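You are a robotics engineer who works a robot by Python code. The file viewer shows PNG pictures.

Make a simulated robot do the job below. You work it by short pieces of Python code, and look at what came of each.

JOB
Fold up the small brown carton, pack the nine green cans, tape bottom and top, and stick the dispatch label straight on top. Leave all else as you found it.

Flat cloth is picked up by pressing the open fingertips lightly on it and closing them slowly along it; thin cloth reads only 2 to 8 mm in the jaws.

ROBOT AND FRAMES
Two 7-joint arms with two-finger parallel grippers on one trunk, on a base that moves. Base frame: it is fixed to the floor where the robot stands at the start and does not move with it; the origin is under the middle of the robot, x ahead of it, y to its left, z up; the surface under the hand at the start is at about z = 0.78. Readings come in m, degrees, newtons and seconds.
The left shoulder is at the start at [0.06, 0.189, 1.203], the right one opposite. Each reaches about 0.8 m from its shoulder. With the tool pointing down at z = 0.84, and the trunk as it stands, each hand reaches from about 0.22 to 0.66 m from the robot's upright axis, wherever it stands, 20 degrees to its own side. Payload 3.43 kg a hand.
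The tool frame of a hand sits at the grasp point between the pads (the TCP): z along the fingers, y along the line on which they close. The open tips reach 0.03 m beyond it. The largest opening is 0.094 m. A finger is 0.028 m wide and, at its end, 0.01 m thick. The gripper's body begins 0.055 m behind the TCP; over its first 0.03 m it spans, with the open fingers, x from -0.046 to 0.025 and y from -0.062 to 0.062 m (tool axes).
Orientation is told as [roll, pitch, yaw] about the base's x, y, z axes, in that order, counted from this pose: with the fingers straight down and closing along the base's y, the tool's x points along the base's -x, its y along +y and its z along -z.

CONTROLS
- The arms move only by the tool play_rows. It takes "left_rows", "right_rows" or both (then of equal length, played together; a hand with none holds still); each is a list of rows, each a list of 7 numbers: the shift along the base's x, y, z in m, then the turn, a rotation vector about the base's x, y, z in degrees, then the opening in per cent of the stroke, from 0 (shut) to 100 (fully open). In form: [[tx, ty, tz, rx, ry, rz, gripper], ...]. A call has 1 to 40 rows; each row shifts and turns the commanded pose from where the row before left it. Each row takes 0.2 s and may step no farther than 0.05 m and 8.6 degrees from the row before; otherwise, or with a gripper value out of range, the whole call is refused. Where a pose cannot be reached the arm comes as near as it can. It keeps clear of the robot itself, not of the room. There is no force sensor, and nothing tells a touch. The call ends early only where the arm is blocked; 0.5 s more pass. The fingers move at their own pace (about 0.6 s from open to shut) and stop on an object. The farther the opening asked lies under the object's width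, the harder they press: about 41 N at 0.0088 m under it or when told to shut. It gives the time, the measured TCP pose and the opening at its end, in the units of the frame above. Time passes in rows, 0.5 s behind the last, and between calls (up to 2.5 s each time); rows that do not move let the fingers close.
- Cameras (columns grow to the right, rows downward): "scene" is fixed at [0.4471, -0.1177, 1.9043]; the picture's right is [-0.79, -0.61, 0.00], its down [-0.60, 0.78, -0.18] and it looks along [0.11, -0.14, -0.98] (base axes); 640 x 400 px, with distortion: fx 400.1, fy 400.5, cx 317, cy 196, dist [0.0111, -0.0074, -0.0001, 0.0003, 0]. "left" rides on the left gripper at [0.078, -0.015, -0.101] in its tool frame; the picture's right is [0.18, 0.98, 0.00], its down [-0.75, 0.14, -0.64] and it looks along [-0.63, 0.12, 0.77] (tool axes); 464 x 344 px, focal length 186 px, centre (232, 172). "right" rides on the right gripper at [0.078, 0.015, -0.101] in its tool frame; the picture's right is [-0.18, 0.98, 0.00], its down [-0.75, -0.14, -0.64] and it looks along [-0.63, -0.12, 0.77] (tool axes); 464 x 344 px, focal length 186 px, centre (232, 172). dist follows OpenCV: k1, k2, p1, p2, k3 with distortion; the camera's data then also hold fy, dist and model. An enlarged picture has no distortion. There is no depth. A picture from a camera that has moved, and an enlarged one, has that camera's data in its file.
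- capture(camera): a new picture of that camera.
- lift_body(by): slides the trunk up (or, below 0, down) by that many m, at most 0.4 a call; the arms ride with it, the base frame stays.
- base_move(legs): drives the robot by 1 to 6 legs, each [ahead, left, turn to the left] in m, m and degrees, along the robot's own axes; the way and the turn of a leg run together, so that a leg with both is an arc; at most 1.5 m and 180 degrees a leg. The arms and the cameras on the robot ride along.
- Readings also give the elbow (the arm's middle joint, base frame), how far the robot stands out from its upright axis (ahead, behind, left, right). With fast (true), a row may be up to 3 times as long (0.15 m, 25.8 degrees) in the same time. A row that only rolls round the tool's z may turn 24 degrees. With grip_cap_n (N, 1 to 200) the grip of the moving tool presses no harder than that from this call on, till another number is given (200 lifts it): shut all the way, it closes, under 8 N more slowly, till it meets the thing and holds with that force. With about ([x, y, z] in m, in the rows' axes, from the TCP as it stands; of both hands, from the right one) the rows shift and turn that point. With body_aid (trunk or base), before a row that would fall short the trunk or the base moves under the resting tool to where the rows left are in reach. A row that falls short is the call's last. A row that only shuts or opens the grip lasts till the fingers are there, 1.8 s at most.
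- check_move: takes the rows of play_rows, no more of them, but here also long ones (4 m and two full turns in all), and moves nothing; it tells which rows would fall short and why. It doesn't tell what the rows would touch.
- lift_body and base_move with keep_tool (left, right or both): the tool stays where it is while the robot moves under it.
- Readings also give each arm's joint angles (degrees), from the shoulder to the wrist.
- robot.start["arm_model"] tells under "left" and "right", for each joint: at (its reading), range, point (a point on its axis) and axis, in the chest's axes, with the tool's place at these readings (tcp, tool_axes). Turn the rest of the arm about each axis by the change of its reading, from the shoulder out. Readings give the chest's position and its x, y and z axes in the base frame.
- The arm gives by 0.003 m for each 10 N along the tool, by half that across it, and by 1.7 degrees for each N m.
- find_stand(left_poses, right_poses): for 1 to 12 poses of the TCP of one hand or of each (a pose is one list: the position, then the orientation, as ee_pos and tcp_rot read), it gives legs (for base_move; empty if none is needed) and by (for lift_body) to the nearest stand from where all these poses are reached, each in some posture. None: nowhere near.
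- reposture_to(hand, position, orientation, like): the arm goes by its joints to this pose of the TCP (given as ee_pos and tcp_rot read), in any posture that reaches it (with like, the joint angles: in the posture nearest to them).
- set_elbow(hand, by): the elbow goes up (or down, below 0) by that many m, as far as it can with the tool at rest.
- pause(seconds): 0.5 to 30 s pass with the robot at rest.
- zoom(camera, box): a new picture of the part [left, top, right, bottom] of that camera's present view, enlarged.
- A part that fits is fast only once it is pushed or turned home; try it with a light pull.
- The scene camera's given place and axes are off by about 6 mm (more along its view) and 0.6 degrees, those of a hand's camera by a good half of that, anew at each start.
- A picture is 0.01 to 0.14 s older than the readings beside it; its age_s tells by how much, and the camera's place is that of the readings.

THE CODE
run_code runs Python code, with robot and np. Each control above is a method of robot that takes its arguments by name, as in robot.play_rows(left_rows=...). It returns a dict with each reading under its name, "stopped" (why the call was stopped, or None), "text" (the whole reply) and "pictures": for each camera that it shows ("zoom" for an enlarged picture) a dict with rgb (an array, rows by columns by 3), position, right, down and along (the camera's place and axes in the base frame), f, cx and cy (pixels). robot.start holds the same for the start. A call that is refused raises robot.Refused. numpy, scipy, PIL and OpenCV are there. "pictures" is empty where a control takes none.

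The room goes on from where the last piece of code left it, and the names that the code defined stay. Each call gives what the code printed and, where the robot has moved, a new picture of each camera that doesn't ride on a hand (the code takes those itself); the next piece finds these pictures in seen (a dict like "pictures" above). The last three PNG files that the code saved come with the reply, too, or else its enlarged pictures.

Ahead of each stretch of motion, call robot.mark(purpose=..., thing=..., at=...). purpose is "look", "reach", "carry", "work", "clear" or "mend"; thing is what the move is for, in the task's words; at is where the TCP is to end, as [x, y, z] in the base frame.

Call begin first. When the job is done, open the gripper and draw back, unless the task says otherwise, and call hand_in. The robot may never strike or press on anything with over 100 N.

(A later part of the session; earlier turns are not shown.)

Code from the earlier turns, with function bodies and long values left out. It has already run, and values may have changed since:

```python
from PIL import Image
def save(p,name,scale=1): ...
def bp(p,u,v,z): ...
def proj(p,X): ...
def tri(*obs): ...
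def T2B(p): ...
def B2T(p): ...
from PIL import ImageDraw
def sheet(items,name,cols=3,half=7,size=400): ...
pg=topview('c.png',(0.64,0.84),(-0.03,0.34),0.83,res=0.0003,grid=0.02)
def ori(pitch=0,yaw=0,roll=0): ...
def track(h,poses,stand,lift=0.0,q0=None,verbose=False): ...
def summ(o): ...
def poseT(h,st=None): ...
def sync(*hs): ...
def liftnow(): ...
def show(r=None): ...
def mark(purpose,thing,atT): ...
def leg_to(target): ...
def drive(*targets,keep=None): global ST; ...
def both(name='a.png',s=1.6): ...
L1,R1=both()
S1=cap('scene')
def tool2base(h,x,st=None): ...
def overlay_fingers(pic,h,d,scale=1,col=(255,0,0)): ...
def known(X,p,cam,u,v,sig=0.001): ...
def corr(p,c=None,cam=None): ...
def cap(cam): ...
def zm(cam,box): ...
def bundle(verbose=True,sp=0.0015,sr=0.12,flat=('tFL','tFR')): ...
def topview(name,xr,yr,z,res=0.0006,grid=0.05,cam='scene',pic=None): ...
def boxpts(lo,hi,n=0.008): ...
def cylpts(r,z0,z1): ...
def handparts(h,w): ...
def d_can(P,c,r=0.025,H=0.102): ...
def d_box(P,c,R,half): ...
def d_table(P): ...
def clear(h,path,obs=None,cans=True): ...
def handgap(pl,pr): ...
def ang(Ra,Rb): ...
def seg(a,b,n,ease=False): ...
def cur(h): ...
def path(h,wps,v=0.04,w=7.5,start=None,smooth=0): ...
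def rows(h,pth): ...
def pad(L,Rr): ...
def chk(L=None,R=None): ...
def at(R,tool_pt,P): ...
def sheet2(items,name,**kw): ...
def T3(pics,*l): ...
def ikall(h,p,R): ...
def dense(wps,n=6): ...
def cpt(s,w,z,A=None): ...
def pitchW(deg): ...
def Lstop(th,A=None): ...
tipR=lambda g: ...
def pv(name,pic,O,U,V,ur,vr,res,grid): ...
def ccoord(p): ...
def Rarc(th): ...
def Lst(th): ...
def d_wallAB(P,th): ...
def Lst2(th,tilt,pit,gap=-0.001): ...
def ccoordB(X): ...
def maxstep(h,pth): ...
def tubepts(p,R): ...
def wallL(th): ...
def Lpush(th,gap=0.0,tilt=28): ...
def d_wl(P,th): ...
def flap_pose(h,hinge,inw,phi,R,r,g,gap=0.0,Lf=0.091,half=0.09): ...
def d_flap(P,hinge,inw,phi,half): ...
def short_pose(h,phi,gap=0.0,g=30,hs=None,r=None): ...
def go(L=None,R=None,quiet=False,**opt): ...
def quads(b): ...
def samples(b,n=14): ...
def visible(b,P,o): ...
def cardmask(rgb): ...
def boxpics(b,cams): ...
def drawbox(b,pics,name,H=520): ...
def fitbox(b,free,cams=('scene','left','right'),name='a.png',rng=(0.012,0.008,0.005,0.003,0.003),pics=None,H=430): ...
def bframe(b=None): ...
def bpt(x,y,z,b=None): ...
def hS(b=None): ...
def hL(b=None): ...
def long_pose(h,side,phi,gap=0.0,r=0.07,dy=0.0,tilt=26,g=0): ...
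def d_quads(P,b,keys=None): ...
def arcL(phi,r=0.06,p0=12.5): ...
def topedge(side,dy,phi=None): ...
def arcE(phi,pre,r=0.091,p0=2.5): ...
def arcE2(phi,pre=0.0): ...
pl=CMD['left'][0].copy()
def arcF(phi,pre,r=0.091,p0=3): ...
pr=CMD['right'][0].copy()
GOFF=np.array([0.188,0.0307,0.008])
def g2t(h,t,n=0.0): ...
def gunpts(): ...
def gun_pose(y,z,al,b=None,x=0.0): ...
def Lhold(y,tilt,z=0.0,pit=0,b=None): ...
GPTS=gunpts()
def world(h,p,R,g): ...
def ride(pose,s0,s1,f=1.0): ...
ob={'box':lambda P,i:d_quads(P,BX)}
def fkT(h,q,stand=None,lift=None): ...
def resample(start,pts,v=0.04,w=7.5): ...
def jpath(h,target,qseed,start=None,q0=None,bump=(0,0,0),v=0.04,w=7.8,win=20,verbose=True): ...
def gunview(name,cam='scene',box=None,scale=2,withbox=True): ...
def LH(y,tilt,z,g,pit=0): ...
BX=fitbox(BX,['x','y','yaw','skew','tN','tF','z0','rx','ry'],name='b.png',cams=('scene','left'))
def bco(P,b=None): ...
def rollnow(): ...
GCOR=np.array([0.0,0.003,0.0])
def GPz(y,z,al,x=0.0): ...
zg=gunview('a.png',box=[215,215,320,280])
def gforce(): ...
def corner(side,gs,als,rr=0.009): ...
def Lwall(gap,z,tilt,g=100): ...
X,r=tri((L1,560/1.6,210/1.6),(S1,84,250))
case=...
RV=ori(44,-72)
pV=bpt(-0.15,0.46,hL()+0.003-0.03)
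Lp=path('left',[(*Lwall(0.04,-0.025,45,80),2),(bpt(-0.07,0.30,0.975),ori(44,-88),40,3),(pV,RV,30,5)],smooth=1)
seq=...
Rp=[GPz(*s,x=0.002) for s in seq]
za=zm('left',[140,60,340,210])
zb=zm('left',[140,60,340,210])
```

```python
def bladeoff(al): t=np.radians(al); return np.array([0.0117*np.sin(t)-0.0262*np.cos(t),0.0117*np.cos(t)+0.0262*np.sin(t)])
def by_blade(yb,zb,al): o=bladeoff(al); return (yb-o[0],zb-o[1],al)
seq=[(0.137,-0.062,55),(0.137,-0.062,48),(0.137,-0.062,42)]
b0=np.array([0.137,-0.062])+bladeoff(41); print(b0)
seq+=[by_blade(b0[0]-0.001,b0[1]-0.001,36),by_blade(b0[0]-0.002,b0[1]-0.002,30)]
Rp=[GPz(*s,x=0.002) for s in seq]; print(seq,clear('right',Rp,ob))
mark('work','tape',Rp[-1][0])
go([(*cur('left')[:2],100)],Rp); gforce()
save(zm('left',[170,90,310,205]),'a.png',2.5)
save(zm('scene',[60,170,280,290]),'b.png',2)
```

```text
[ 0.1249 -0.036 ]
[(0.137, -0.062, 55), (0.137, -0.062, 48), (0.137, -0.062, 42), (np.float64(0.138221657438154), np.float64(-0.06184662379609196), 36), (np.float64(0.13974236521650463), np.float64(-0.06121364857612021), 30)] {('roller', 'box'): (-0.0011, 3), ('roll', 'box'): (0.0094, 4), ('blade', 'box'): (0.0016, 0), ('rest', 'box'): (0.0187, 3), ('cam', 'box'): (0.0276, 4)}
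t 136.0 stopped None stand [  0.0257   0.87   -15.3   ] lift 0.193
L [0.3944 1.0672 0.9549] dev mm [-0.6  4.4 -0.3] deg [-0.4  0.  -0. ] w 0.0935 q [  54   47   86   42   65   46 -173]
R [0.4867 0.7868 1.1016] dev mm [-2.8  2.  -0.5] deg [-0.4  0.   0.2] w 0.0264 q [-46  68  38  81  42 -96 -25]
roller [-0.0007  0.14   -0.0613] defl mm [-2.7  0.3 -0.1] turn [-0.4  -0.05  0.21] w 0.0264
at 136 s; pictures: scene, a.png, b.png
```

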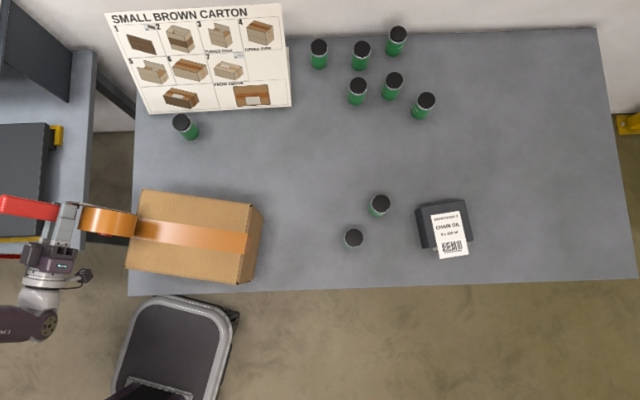

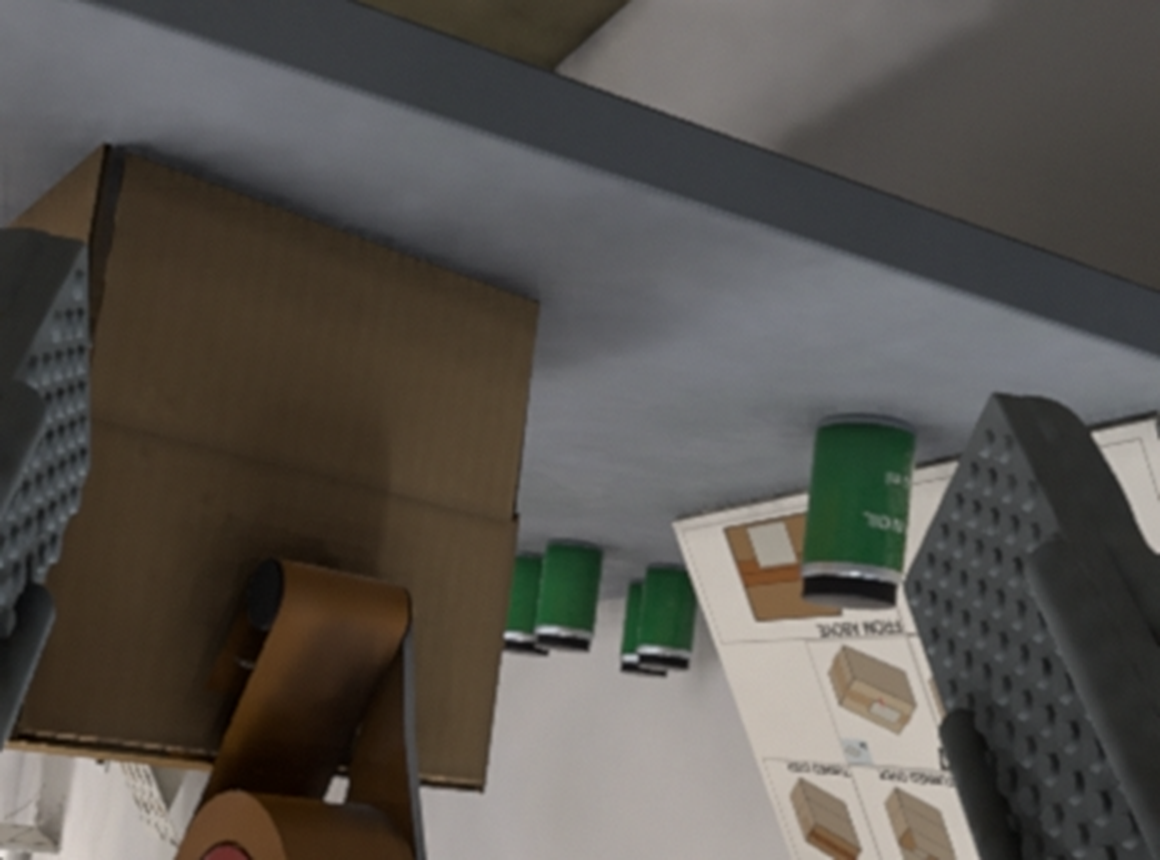

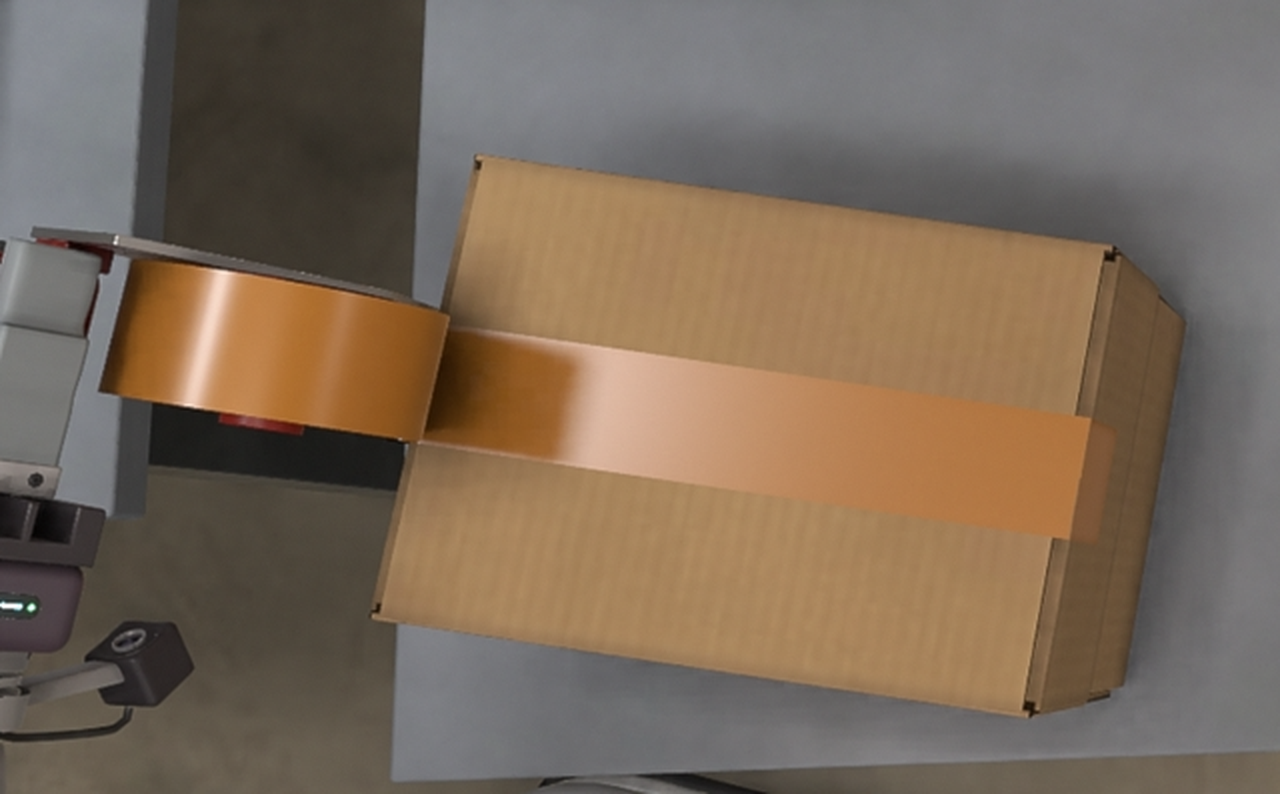

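```python
import inspect
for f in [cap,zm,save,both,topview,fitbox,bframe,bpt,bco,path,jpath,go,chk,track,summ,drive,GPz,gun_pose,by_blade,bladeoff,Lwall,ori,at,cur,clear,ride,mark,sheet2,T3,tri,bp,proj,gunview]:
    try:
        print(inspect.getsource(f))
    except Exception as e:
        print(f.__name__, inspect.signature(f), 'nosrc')
```

```text
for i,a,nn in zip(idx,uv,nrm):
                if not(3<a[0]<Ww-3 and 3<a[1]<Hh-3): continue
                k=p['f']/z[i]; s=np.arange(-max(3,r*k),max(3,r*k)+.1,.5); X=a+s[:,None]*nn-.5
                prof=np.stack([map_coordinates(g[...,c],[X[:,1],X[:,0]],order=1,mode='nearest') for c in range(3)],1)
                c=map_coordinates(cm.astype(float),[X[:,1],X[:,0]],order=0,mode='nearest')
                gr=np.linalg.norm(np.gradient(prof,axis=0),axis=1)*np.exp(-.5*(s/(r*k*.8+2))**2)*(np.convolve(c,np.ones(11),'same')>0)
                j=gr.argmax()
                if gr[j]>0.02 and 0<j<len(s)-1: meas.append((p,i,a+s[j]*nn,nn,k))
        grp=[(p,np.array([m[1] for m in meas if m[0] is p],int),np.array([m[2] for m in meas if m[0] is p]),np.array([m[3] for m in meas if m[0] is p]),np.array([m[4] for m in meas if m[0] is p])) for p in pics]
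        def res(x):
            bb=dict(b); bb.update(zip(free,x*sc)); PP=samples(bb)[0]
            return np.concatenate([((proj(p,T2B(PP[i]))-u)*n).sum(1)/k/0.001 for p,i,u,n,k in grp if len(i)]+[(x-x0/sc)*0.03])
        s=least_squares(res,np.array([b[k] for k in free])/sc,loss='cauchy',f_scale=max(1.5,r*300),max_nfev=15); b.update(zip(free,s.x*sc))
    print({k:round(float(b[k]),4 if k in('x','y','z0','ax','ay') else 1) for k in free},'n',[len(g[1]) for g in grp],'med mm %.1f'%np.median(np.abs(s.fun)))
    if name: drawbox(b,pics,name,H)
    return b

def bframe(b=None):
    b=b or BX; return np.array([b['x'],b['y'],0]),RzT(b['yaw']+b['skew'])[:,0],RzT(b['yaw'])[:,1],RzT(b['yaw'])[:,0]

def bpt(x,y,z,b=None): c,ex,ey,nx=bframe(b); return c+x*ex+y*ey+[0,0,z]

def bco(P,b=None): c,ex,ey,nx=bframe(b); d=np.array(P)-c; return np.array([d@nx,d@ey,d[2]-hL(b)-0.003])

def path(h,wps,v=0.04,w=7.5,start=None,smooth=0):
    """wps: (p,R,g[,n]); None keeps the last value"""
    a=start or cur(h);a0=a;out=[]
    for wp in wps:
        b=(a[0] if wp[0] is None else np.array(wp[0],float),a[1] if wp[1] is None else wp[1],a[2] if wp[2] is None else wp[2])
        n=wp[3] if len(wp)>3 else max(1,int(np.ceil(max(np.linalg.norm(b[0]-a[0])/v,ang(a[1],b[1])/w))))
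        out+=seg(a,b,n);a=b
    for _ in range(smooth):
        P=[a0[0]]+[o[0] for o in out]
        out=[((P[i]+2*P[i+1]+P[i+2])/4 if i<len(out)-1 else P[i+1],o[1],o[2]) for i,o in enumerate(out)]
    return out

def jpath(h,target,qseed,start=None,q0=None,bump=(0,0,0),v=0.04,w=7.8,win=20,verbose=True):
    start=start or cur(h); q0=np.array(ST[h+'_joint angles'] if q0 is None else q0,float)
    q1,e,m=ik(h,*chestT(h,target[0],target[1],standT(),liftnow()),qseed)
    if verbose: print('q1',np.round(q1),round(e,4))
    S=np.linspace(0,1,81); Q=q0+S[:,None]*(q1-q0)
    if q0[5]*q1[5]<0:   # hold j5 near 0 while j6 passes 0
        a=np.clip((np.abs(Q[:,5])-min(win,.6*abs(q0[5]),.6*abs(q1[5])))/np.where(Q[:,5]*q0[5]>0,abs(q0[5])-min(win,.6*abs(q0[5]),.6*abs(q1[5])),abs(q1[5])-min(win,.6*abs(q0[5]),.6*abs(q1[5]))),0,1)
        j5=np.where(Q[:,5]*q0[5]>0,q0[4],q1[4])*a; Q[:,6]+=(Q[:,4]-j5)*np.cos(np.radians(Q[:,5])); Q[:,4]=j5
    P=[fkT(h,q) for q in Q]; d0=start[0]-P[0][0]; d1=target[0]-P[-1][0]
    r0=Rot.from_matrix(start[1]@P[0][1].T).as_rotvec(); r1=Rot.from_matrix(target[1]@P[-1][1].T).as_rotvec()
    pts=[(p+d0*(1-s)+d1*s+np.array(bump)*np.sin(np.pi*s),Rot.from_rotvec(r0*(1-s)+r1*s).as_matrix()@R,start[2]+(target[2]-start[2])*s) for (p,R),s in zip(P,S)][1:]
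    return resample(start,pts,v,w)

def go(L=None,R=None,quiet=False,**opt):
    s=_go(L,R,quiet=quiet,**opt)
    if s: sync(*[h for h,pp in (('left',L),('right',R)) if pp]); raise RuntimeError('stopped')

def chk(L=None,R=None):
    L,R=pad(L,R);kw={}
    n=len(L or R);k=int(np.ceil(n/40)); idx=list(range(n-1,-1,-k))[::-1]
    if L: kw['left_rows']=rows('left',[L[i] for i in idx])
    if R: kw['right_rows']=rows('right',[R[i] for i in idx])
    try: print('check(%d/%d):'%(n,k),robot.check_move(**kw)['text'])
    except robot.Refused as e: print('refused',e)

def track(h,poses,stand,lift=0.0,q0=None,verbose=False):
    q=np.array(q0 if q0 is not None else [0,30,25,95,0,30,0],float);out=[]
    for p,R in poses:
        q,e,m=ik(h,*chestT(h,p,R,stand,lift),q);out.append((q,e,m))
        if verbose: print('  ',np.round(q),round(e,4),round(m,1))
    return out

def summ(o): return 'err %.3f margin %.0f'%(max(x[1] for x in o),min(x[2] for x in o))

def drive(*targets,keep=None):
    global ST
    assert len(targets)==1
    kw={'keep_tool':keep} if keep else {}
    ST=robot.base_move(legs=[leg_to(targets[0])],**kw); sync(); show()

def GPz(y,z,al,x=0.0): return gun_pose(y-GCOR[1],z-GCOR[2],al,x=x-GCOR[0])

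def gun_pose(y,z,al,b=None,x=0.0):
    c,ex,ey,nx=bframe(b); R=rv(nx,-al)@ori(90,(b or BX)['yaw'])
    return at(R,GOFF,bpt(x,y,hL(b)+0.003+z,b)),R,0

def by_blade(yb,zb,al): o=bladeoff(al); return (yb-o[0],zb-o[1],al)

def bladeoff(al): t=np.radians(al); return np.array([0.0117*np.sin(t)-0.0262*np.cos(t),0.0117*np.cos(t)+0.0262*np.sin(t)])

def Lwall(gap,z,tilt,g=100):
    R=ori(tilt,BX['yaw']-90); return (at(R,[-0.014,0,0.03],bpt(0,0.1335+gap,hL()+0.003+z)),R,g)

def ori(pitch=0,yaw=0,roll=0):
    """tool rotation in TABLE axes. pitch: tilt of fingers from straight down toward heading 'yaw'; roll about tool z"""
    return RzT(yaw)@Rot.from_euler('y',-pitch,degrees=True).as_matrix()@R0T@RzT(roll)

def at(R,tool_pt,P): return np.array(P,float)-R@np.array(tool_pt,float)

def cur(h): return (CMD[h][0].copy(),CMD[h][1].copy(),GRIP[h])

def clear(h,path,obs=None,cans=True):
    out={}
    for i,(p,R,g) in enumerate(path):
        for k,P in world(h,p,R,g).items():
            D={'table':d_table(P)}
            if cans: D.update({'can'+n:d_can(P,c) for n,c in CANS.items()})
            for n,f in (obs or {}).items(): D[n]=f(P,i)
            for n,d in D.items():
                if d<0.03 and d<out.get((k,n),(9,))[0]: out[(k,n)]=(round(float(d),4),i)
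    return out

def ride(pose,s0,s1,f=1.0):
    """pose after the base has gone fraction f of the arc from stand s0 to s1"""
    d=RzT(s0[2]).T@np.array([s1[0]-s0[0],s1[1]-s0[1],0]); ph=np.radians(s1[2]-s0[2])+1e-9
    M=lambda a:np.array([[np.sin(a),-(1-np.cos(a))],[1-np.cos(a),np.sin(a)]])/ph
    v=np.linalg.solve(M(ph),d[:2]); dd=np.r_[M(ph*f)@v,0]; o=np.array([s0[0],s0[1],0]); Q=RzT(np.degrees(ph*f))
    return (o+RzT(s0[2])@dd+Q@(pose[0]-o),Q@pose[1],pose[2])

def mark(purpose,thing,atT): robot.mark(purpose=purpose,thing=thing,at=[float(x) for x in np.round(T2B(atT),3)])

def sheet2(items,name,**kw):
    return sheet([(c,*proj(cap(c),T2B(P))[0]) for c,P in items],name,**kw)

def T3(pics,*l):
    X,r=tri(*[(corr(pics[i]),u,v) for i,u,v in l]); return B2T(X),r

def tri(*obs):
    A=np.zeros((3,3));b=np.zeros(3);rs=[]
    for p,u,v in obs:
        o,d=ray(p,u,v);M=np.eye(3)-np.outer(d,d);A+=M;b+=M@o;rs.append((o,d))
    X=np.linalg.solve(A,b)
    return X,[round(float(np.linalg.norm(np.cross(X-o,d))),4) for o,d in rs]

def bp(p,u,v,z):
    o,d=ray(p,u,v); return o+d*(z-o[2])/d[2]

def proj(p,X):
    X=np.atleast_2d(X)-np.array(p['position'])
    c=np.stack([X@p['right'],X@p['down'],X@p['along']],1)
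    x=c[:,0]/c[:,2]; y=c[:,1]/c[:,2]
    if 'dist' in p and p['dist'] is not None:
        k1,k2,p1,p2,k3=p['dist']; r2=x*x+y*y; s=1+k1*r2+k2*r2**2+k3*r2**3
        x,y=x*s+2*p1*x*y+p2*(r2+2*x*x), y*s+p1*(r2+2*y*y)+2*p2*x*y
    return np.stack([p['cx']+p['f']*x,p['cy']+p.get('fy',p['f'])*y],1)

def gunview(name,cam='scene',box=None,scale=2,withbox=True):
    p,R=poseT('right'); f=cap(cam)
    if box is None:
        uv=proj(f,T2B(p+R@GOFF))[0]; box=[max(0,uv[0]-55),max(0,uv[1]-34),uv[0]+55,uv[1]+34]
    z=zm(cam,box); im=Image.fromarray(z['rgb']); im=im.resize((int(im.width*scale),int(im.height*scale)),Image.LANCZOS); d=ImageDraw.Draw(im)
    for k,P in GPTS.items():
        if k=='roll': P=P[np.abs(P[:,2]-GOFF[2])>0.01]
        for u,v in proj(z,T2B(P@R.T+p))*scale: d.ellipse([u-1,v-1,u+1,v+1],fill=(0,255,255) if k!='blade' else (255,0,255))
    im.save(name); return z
at 136 s; pictures: none, as the robot has not moved
```

```python
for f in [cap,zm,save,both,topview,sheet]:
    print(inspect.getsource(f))
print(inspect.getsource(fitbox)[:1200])
BX=fitbox(BX,['x','y','yaw'],['scene','left','right'],'fit.png')
pl=cap('left'); save(pl,'l.png',2)
pr=cap('right'); save(pr,'r.png',2)
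show()
```

```text
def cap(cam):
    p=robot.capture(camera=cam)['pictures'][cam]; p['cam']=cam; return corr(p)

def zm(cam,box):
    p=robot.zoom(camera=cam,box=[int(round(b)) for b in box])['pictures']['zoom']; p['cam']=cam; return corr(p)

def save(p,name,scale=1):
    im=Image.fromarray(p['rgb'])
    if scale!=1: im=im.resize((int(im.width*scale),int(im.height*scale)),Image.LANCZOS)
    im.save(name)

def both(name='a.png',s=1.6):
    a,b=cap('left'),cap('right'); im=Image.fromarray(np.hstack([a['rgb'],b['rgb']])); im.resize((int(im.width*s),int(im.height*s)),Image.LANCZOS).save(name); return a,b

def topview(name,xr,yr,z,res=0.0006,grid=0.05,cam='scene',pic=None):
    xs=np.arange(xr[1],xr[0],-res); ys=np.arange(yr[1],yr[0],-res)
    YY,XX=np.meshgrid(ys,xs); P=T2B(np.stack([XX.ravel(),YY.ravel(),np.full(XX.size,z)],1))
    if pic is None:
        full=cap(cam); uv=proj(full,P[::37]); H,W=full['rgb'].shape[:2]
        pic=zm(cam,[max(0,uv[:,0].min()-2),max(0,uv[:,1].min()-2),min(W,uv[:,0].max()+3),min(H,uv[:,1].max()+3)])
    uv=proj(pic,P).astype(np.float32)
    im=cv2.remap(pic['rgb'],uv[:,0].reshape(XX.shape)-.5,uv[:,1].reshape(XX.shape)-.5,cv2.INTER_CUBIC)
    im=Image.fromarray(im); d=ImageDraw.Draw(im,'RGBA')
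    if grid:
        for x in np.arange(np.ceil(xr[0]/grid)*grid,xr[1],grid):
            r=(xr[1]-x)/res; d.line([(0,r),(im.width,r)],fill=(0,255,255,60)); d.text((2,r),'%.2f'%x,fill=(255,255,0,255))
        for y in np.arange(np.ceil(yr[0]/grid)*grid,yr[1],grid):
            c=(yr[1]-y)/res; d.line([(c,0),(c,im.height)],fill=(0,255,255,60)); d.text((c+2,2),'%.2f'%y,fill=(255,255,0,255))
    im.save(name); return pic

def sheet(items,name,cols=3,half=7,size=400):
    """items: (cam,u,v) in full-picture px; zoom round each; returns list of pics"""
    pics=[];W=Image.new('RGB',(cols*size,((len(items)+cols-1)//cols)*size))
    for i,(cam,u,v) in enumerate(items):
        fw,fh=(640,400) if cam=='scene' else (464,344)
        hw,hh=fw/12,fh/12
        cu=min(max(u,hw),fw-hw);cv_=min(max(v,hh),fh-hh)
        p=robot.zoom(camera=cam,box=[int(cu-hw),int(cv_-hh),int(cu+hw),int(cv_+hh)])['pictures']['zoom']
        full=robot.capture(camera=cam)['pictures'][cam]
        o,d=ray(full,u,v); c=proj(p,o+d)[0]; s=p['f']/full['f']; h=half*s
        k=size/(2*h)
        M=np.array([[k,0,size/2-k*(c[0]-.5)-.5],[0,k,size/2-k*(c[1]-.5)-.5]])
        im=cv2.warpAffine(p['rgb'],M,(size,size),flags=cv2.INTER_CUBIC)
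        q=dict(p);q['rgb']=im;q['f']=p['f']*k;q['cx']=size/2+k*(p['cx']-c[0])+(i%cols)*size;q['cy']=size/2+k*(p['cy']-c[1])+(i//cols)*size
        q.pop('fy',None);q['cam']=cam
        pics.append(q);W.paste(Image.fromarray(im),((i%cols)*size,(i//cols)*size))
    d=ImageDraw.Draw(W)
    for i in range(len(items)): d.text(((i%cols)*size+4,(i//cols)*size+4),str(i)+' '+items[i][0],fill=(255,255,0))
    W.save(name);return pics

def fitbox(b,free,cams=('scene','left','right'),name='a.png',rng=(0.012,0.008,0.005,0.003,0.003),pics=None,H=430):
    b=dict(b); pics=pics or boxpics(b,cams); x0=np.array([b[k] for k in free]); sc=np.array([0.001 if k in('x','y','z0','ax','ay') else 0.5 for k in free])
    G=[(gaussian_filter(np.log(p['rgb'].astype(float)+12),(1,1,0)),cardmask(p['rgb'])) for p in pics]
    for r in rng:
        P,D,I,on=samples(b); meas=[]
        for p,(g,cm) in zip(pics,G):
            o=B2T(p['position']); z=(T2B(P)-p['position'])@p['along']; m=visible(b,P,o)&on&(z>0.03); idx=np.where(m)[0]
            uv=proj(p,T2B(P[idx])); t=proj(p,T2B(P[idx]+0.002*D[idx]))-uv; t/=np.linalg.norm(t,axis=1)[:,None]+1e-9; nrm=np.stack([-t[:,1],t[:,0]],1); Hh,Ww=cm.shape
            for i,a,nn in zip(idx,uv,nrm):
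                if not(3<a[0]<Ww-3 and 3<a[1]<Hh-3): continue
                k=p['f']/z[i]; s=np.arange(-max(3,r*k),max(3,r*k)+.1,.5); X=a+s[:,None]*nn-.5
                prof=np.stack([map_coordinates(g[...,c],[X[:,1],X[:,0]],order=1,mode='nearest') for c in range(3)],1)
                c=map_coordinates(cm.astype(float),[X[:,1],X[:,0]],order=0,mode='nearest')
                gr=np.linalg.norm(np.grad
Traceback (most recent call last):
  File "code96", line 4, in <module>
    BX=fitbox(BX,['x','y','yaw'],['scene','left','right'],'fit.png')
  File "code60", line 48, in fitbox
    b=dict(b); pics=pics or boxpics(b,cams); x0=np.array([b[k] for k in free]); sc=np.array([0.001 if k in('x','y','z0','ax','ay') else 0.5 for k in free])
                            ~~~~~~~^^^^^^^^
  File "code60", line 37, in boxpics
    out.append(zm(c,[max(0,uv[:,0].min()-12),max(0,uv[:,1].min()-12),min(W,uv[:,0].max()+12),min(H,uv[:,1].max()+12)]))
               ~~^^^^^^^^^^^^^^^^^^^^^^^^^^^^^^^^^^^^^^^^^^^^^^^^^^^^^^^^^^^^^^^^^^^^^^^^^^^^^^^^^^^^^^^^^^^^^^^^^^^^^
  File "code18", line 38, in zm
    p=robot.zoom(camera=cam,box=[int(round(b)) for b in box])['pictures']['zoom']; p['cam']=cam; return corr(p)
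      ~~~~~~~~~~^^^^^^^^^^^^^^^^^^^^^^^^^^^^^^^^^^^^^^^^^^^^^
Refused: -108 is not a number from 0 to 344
at 136 s; pictures: 521_zoom.png, 523_zoom.png
```

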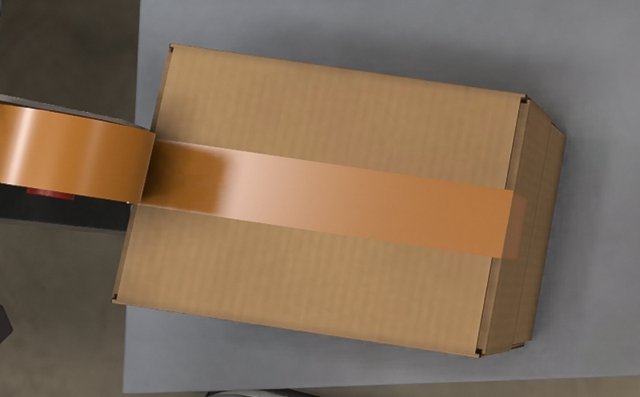

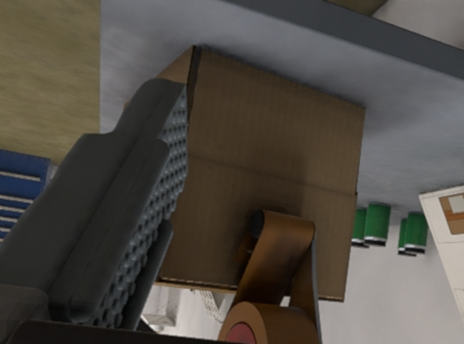

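```python
BX=fitbox(BX,['x','y','yaw'],['scene','left'],'fit.png')
pl=cap('left'); save(pl,'l.png',2)
uv=proj(pl,T2B(bpt(0,0.1335,hL()-0.04)))[0]; print(uv)
z=zm('left',[uv[0]-39,uv[1]-29,uv[0]+39,uv[1]+29]); save(z,'z.png',2)
show()
```

```text
{'x': 0.4571, 'y': 0.5686, 'yaw': -10.3} n [213, 135] med mm 0.8
[201.3791 178.9436]
t 136.0 stopped None stand [  0.0257   0.87   -15.3   ] lift 0.193
L [0.3944 1.0672 0.9549] dev mm [-0.6  4.4 -0.3] deg [-0.4  0.  -0. ] w 0.0935 q [  54   47   86   42   65   46 -173]
R [0.4867 0.7868 1.1016] dev mm [-2.8  2.  -0.5] deg [-0.4  0.   0.2] w 0.0264 q [-46  68  38  81  42 -96 -25]
at 136 s; pictures: fit.png, l.png, z.png
```

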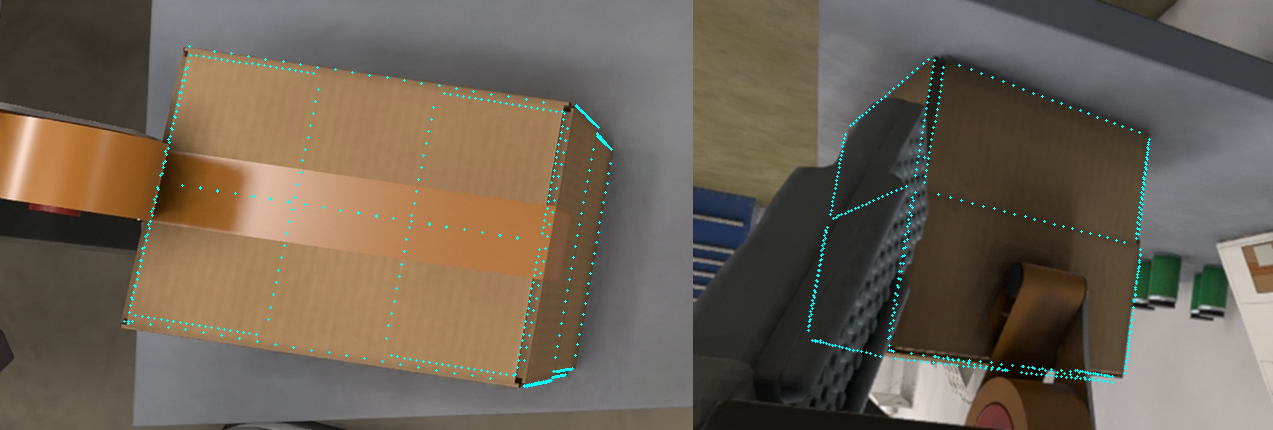

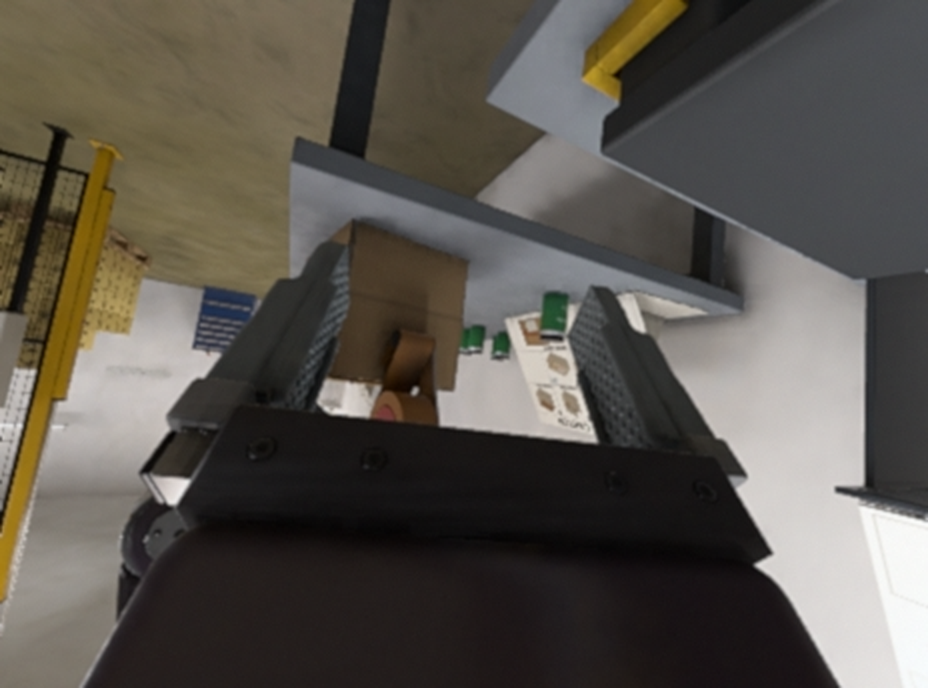

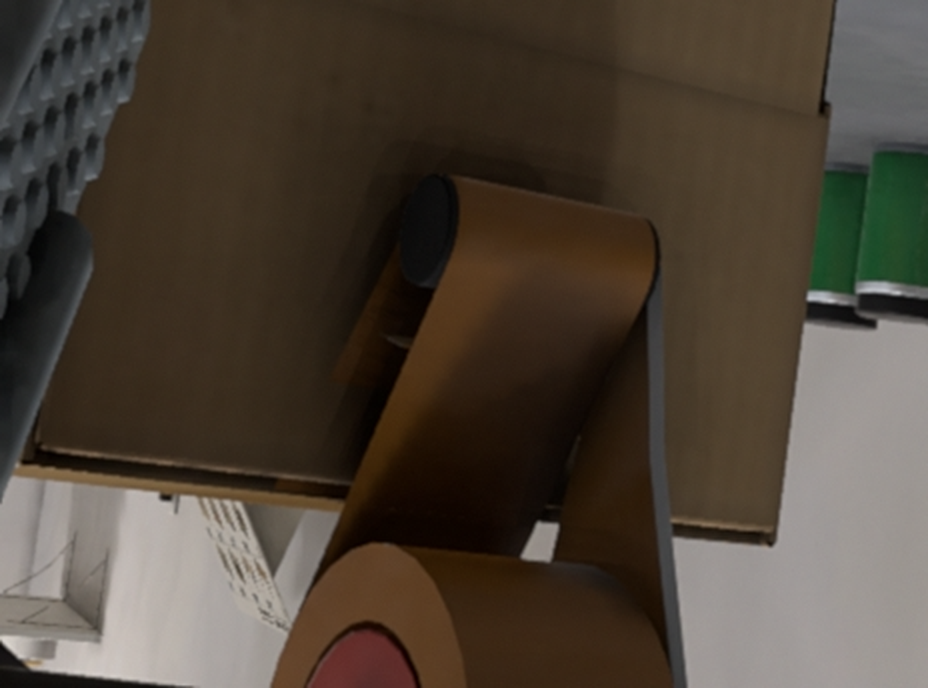

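```python
c,ex,ey,nx=bframe(BX)
p,R,g=cur('right')
tgt=p+0.04*ey+[0,0,0.012]
mark('clear','tape gun',tgt)
go(R=path('right',[(tgt,None,None,3)]))
BX2=fitbox(BX,['x','y','yaw'],['scene','left'],'fit.png')
pl=cap('left')
uv=proj(pl,T2B(bpt(0,0.1335,hL()-0.04)))[0]
z=zm('left',[uv[0]-39,uv[1]-29,uv[0]+39,uv[1]+29]); 
im=np.clip((z['rgb']/255.)**0.6*255,0,255).astype(np.uint8); Image.fromarray(im).resize((928,688),Image.LANCZOS).save('z.png')
```

```text
t 137.1 stopped None stand [  0.0257   0.87   -15.3   ] lift 0.192
L [0.3945 1.0675 0.9548] dev mm [-0.5  4.8 -0.4] deg [-0.4  0.  -0. ] w 0.0935 q [  54   47   86   42   65   46 -173]
R [0.4958 0.826  1.1163] dev mm [-0.8  1.9  2.2] deg [-0.1  0.1 -0. ] w 0.0264 q [-52  67  35  80  47 -92 -28]
{'x': 0.4571, 'y': 0.5688, 'yaw': -10.3} n [199, 147] med mm 0.8
at 137 s; pictures: scene, fit.png, z.png
```

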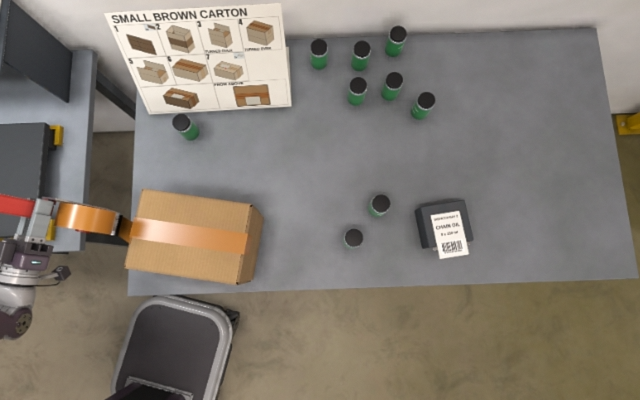

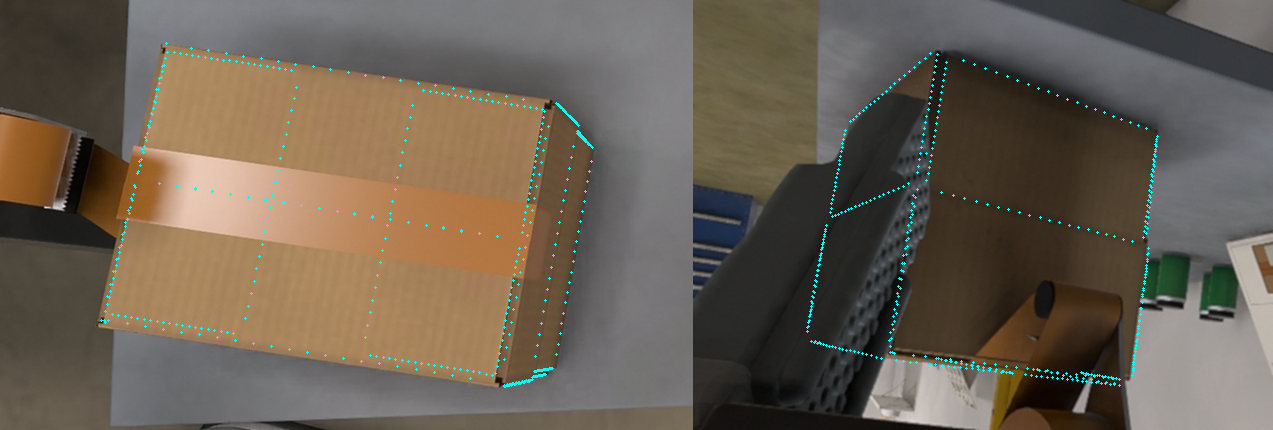

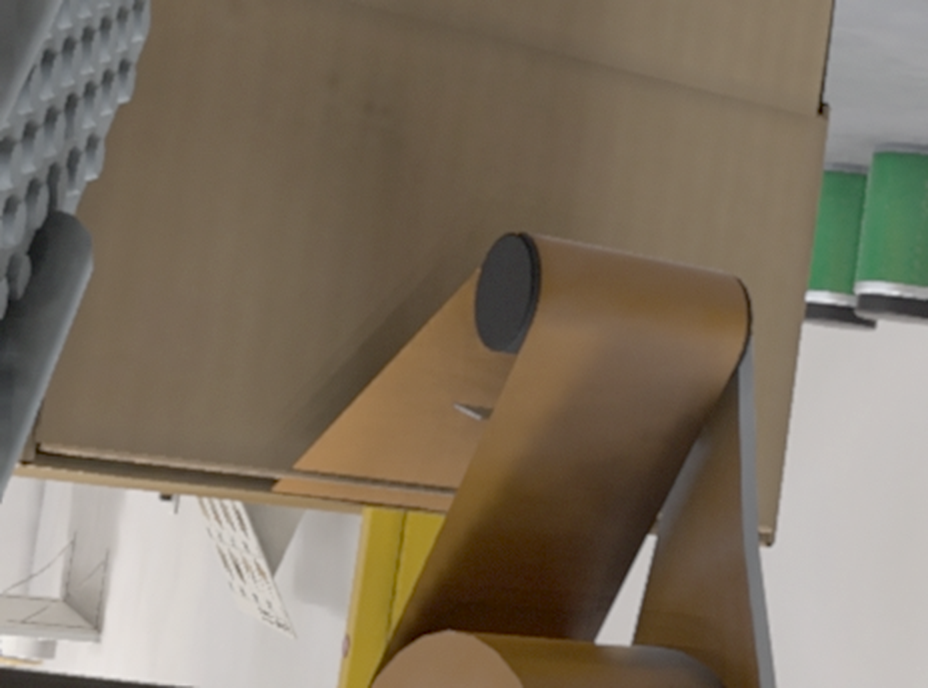

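```python
BX=BX2
print(GOFF,GCOR)
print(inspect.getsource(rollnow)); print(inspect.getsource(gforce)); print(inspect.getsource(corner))
print(rollnow())
R0=gun_pose(0,0,0)[1]
c,ex,ey,nx=bframe(BX)
G2={k:np.stack([((P-GOFF)@R0.T)@ey,((P-GOFF)@R0.T)[:,2],((P-GOFF)@R0.T)@nx],1) for k,P in GPTS.items()}
for k,P in G2.items(): print(k,len(P),P.min(0).round(4),P.max(0).round(4))
import matplotlib; matplotlib.use('Agg'); import matplotlib.pyplot as plt
fig,ax=plt.subplots(figsize=(7,7))
for k,P in G2.items(): ax.plot(P[:,0],P[:,1],'.',ms=3,label=k)
ax.set_aspect('equal'); ax.legend(); ax.grid(); fig.savefig('g.png')
gunview('gv.png')
```

```text
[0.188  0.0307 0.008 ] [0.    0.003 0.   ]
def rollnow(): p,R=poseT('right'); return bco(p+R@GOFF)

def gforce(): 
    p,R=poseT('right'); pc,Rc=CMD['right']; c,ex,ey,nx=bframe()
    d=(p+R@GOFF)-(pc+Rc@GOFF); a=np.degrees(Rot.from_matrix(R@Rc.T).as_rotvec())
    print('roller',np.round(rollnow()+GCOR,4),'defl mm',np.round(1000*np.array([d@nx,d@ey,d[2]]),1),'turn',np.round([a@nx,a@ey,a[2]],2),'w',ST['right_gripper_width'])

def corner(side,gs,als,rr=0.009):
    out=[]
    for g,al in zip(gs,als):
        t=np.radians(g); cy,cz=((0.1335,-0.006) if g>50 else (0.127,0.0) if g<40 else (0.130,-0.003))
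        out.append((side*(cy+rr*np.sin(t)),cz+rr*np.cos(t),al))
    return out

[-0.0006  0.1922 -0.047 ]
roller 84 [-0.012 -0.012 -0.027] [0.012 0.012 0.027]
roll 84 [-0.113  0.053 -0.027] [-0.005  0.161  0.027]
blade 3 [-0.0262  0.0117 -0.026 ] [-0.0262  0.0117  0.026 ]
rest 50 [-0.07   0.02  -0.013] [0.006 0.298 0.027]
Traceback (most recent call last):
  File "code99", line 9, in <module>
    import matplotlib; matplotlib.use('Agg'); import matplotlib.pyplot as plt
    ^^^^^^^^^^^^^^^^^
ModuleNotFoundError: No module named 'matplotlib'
at 137 s; pictures: none, as the robot has not moved
```

```python
print(np.unique(G2['rest'][:,:2].round(3),axis=0))
def rot2(P,al):
    t=np.radians(-al); return P@np.array([[np.cos(t),np.sin(t)],[-np.sin(t),np.cos(t)]])
E=np.array([0.1335,0.0])
def gclear(y,z,al):
    out=9
    for k in ('roll','rest'):
        Q=rot2(G2[k][:,:2],al)+[y,z]-E
        d=np.where((Q[:,0]<0)&(Q[:,1]<0),np.maximum(Q[:,0],Q[:,1]),np.linalg.norm(np.maximum(Q,0),axis=1)); out=min(out,d.min())
    return out
for L in (0.055,0.065,0.075):
  for phi in (-80,-70,-60,-50,-40,-30,-20,-10,0):
    B=E+L*np.array([np.cos(np.radians(phi)),np.sin(np.radians(phi))])
    best=None
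    for al in range(60,-120,-1):
        y,z,_=by_blade(*B,al)
        if gclear(y,z,al)<0.003: break
        best=al
    print(L,phi,best,'wrap',None if best is None else round(-48.7-best-phi),end=' | ')
  print()
z=gunview('gv.png')
```

```text
[[-0.07   0.187]
 [-0.042  0.168]
 [-0.042  0.181]
 [-0.042  0.194]
 [-0.042  0.207]
 [-0.042  0.22 ]
 [-0.042  0.233]
 [-0.042  0.246]
 [-0.042  0.259]
 [-0.042  0.272]
 [-0.042  0.285]
 [-0.042  0.298]
 [-0.02   0.168]
 [-0.02   0.181]
 [-0.02   0.194]
 [-0.02   0.207]
 [-0.02   0.22 ]
 [-0.02   0.233]
 [-0.02   0.246]
 [-0.02   0.259]
 [-0.02   0.272]
 [-0.02   0.285]
 [-0.02   0.298]
 [-0.015  0.187]
 [-0.011  0.15 ]
 [-0.005  0.1  ]
 [ 0.     0.056]
 [ 0.006  0.02 ]]
0.055 -80 32 wrap -1 | 0.055 -70 22 wrap -1 | 0.055 -60 12 wrap -1 | 0.055 -50 4 wrap -3 | 0.055 -40 -5 wrap -4 | 0.055 -30 -14 wrap -5 | 0.055 -20 -22 wrap -7 | 0.055 -10 -29 wrap -10 | 0.055 0 -36 wrap -13 | 
0.065 -80 39 wrap -8 | 0.065 -70 29 wrap -8 | 0.065 -60 18 wrap -7 | 0.065 -50 8 wrap -7 | 0.065 -40 -1 wrap -8 | 0.065 -30 -10 wrap -9 | 0.065 -20 -19 wrap -10 | 0.065 -10 -28 wrap -11 | 0.065 0 -36 wrap -13 | 
0.075 -80 43 wrap -12 | 0.075 -70 33 wrap -12 | 0.075 -60 23 wrap -12 | 0.075 -50 13 wrap -12 | 0.075 -40 3 wrap -12 | 0.075 -30 -7 wrap -12 | 0.075 -20 -17 wrap -12 | 0.075 -10 -27 wrap -12 | 0.075 0 -36 wrap -13 |
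at 137 s; pictures: gv.png
```

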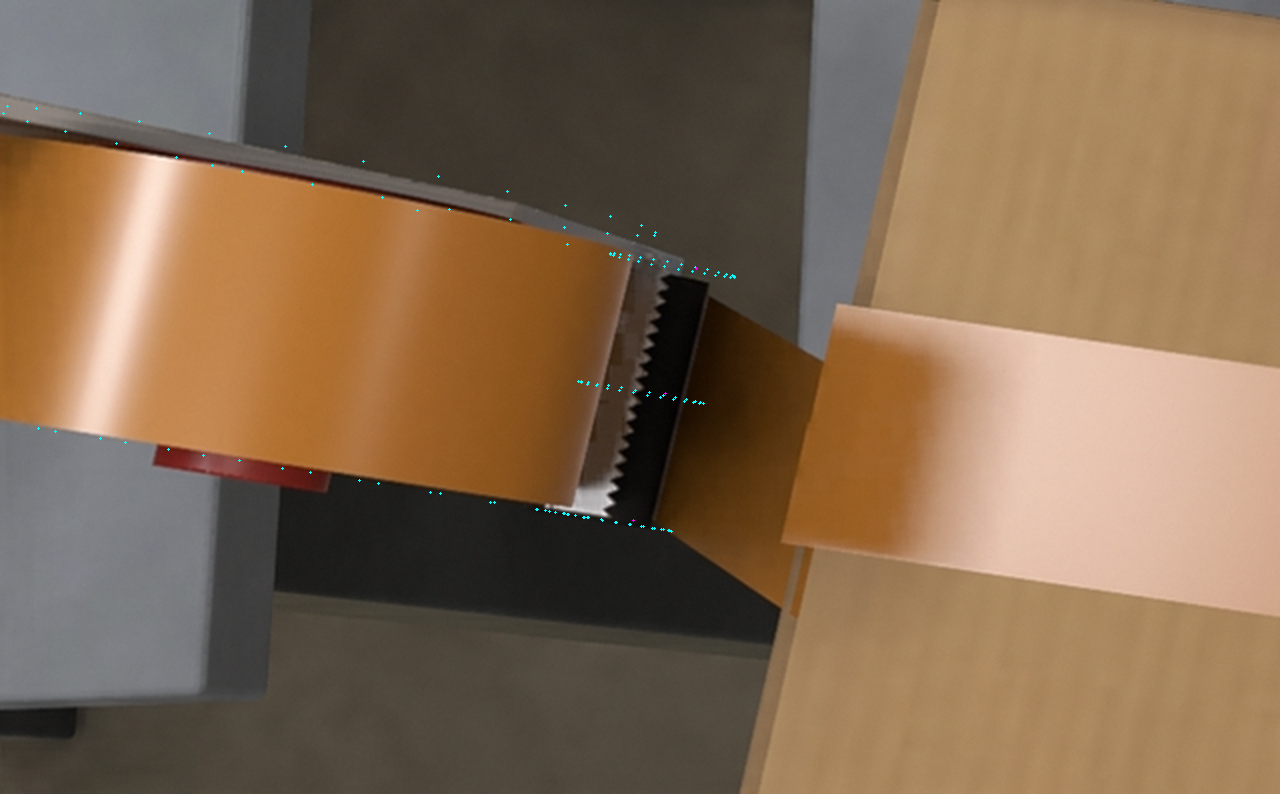

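```python
import os,glob
print(os.getcwd())
fs=sorted(glob.glob('/workdir/runs/start0/*'),key=os.path.getmtime)
print(len(fs)); print([os.path.basename(f) for f in fs if not os.path.basename(f)[0].isdigit()])
print([os.path.basename(f) for f in fs if os.path.basename(f)[0].isdigit()][:60])
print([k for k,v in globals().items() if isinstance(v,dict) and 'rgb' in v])
```

```text
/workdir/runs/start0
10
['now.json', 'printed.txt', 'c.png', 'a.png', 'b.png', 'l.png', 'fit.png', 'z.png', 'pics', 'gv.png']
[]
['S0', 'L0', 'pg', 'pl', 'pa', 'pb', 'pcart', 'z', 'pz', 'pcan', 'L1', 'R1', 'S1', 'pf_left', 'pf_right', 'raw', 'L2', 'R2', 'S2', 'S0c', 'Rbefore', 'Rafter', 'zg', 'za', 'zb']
at 137 s; pictures: none, as the robot has not moved
```

```python
for k in ['pg','zg','za','zb']: print(k,globals()[k]['rgb'].shape,globals()[k].get('cam'),globals()[k]['f'])
save(zg,'a.png',2); save(pg,'b.png',2)
pl=cap('left'); p,R=poseT('right'); uv=proj(pl,T2B(p+R@GOFF))[0]
z=zm('left',[uv[0]-58,uv[1]-30,uv[0]+58,uv[1]+56]); im=np.clip((z['rgb']/255.)**0.6*255,0,255).astype(np.uint8)
im=Image.fromarray(im).resize((z['rgb'].shape[1]*2,z['rgb'].shape[0]*2),Image.LANCZOS); d=ImageDraw.Draw(im)
for k,P in GPTS.items():
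    for u,v in proj(z,T2B(P@R.T+p))*2: d.ellipse([u-1.5,v-1.5,u+1.5,v+1.5],fill=(0,255,255) if k!='blade' else (255,0,255))
im.save('c.png')
```

```text
pg (397, 640, 3) None 1817.3
zg (397, 640, 3) scene 2440.7
za (344, 464, 3) left 425.3
zb (344, 464, 3) left 425.3
at 137 s; pictures: a.png, b.png, c.png
```

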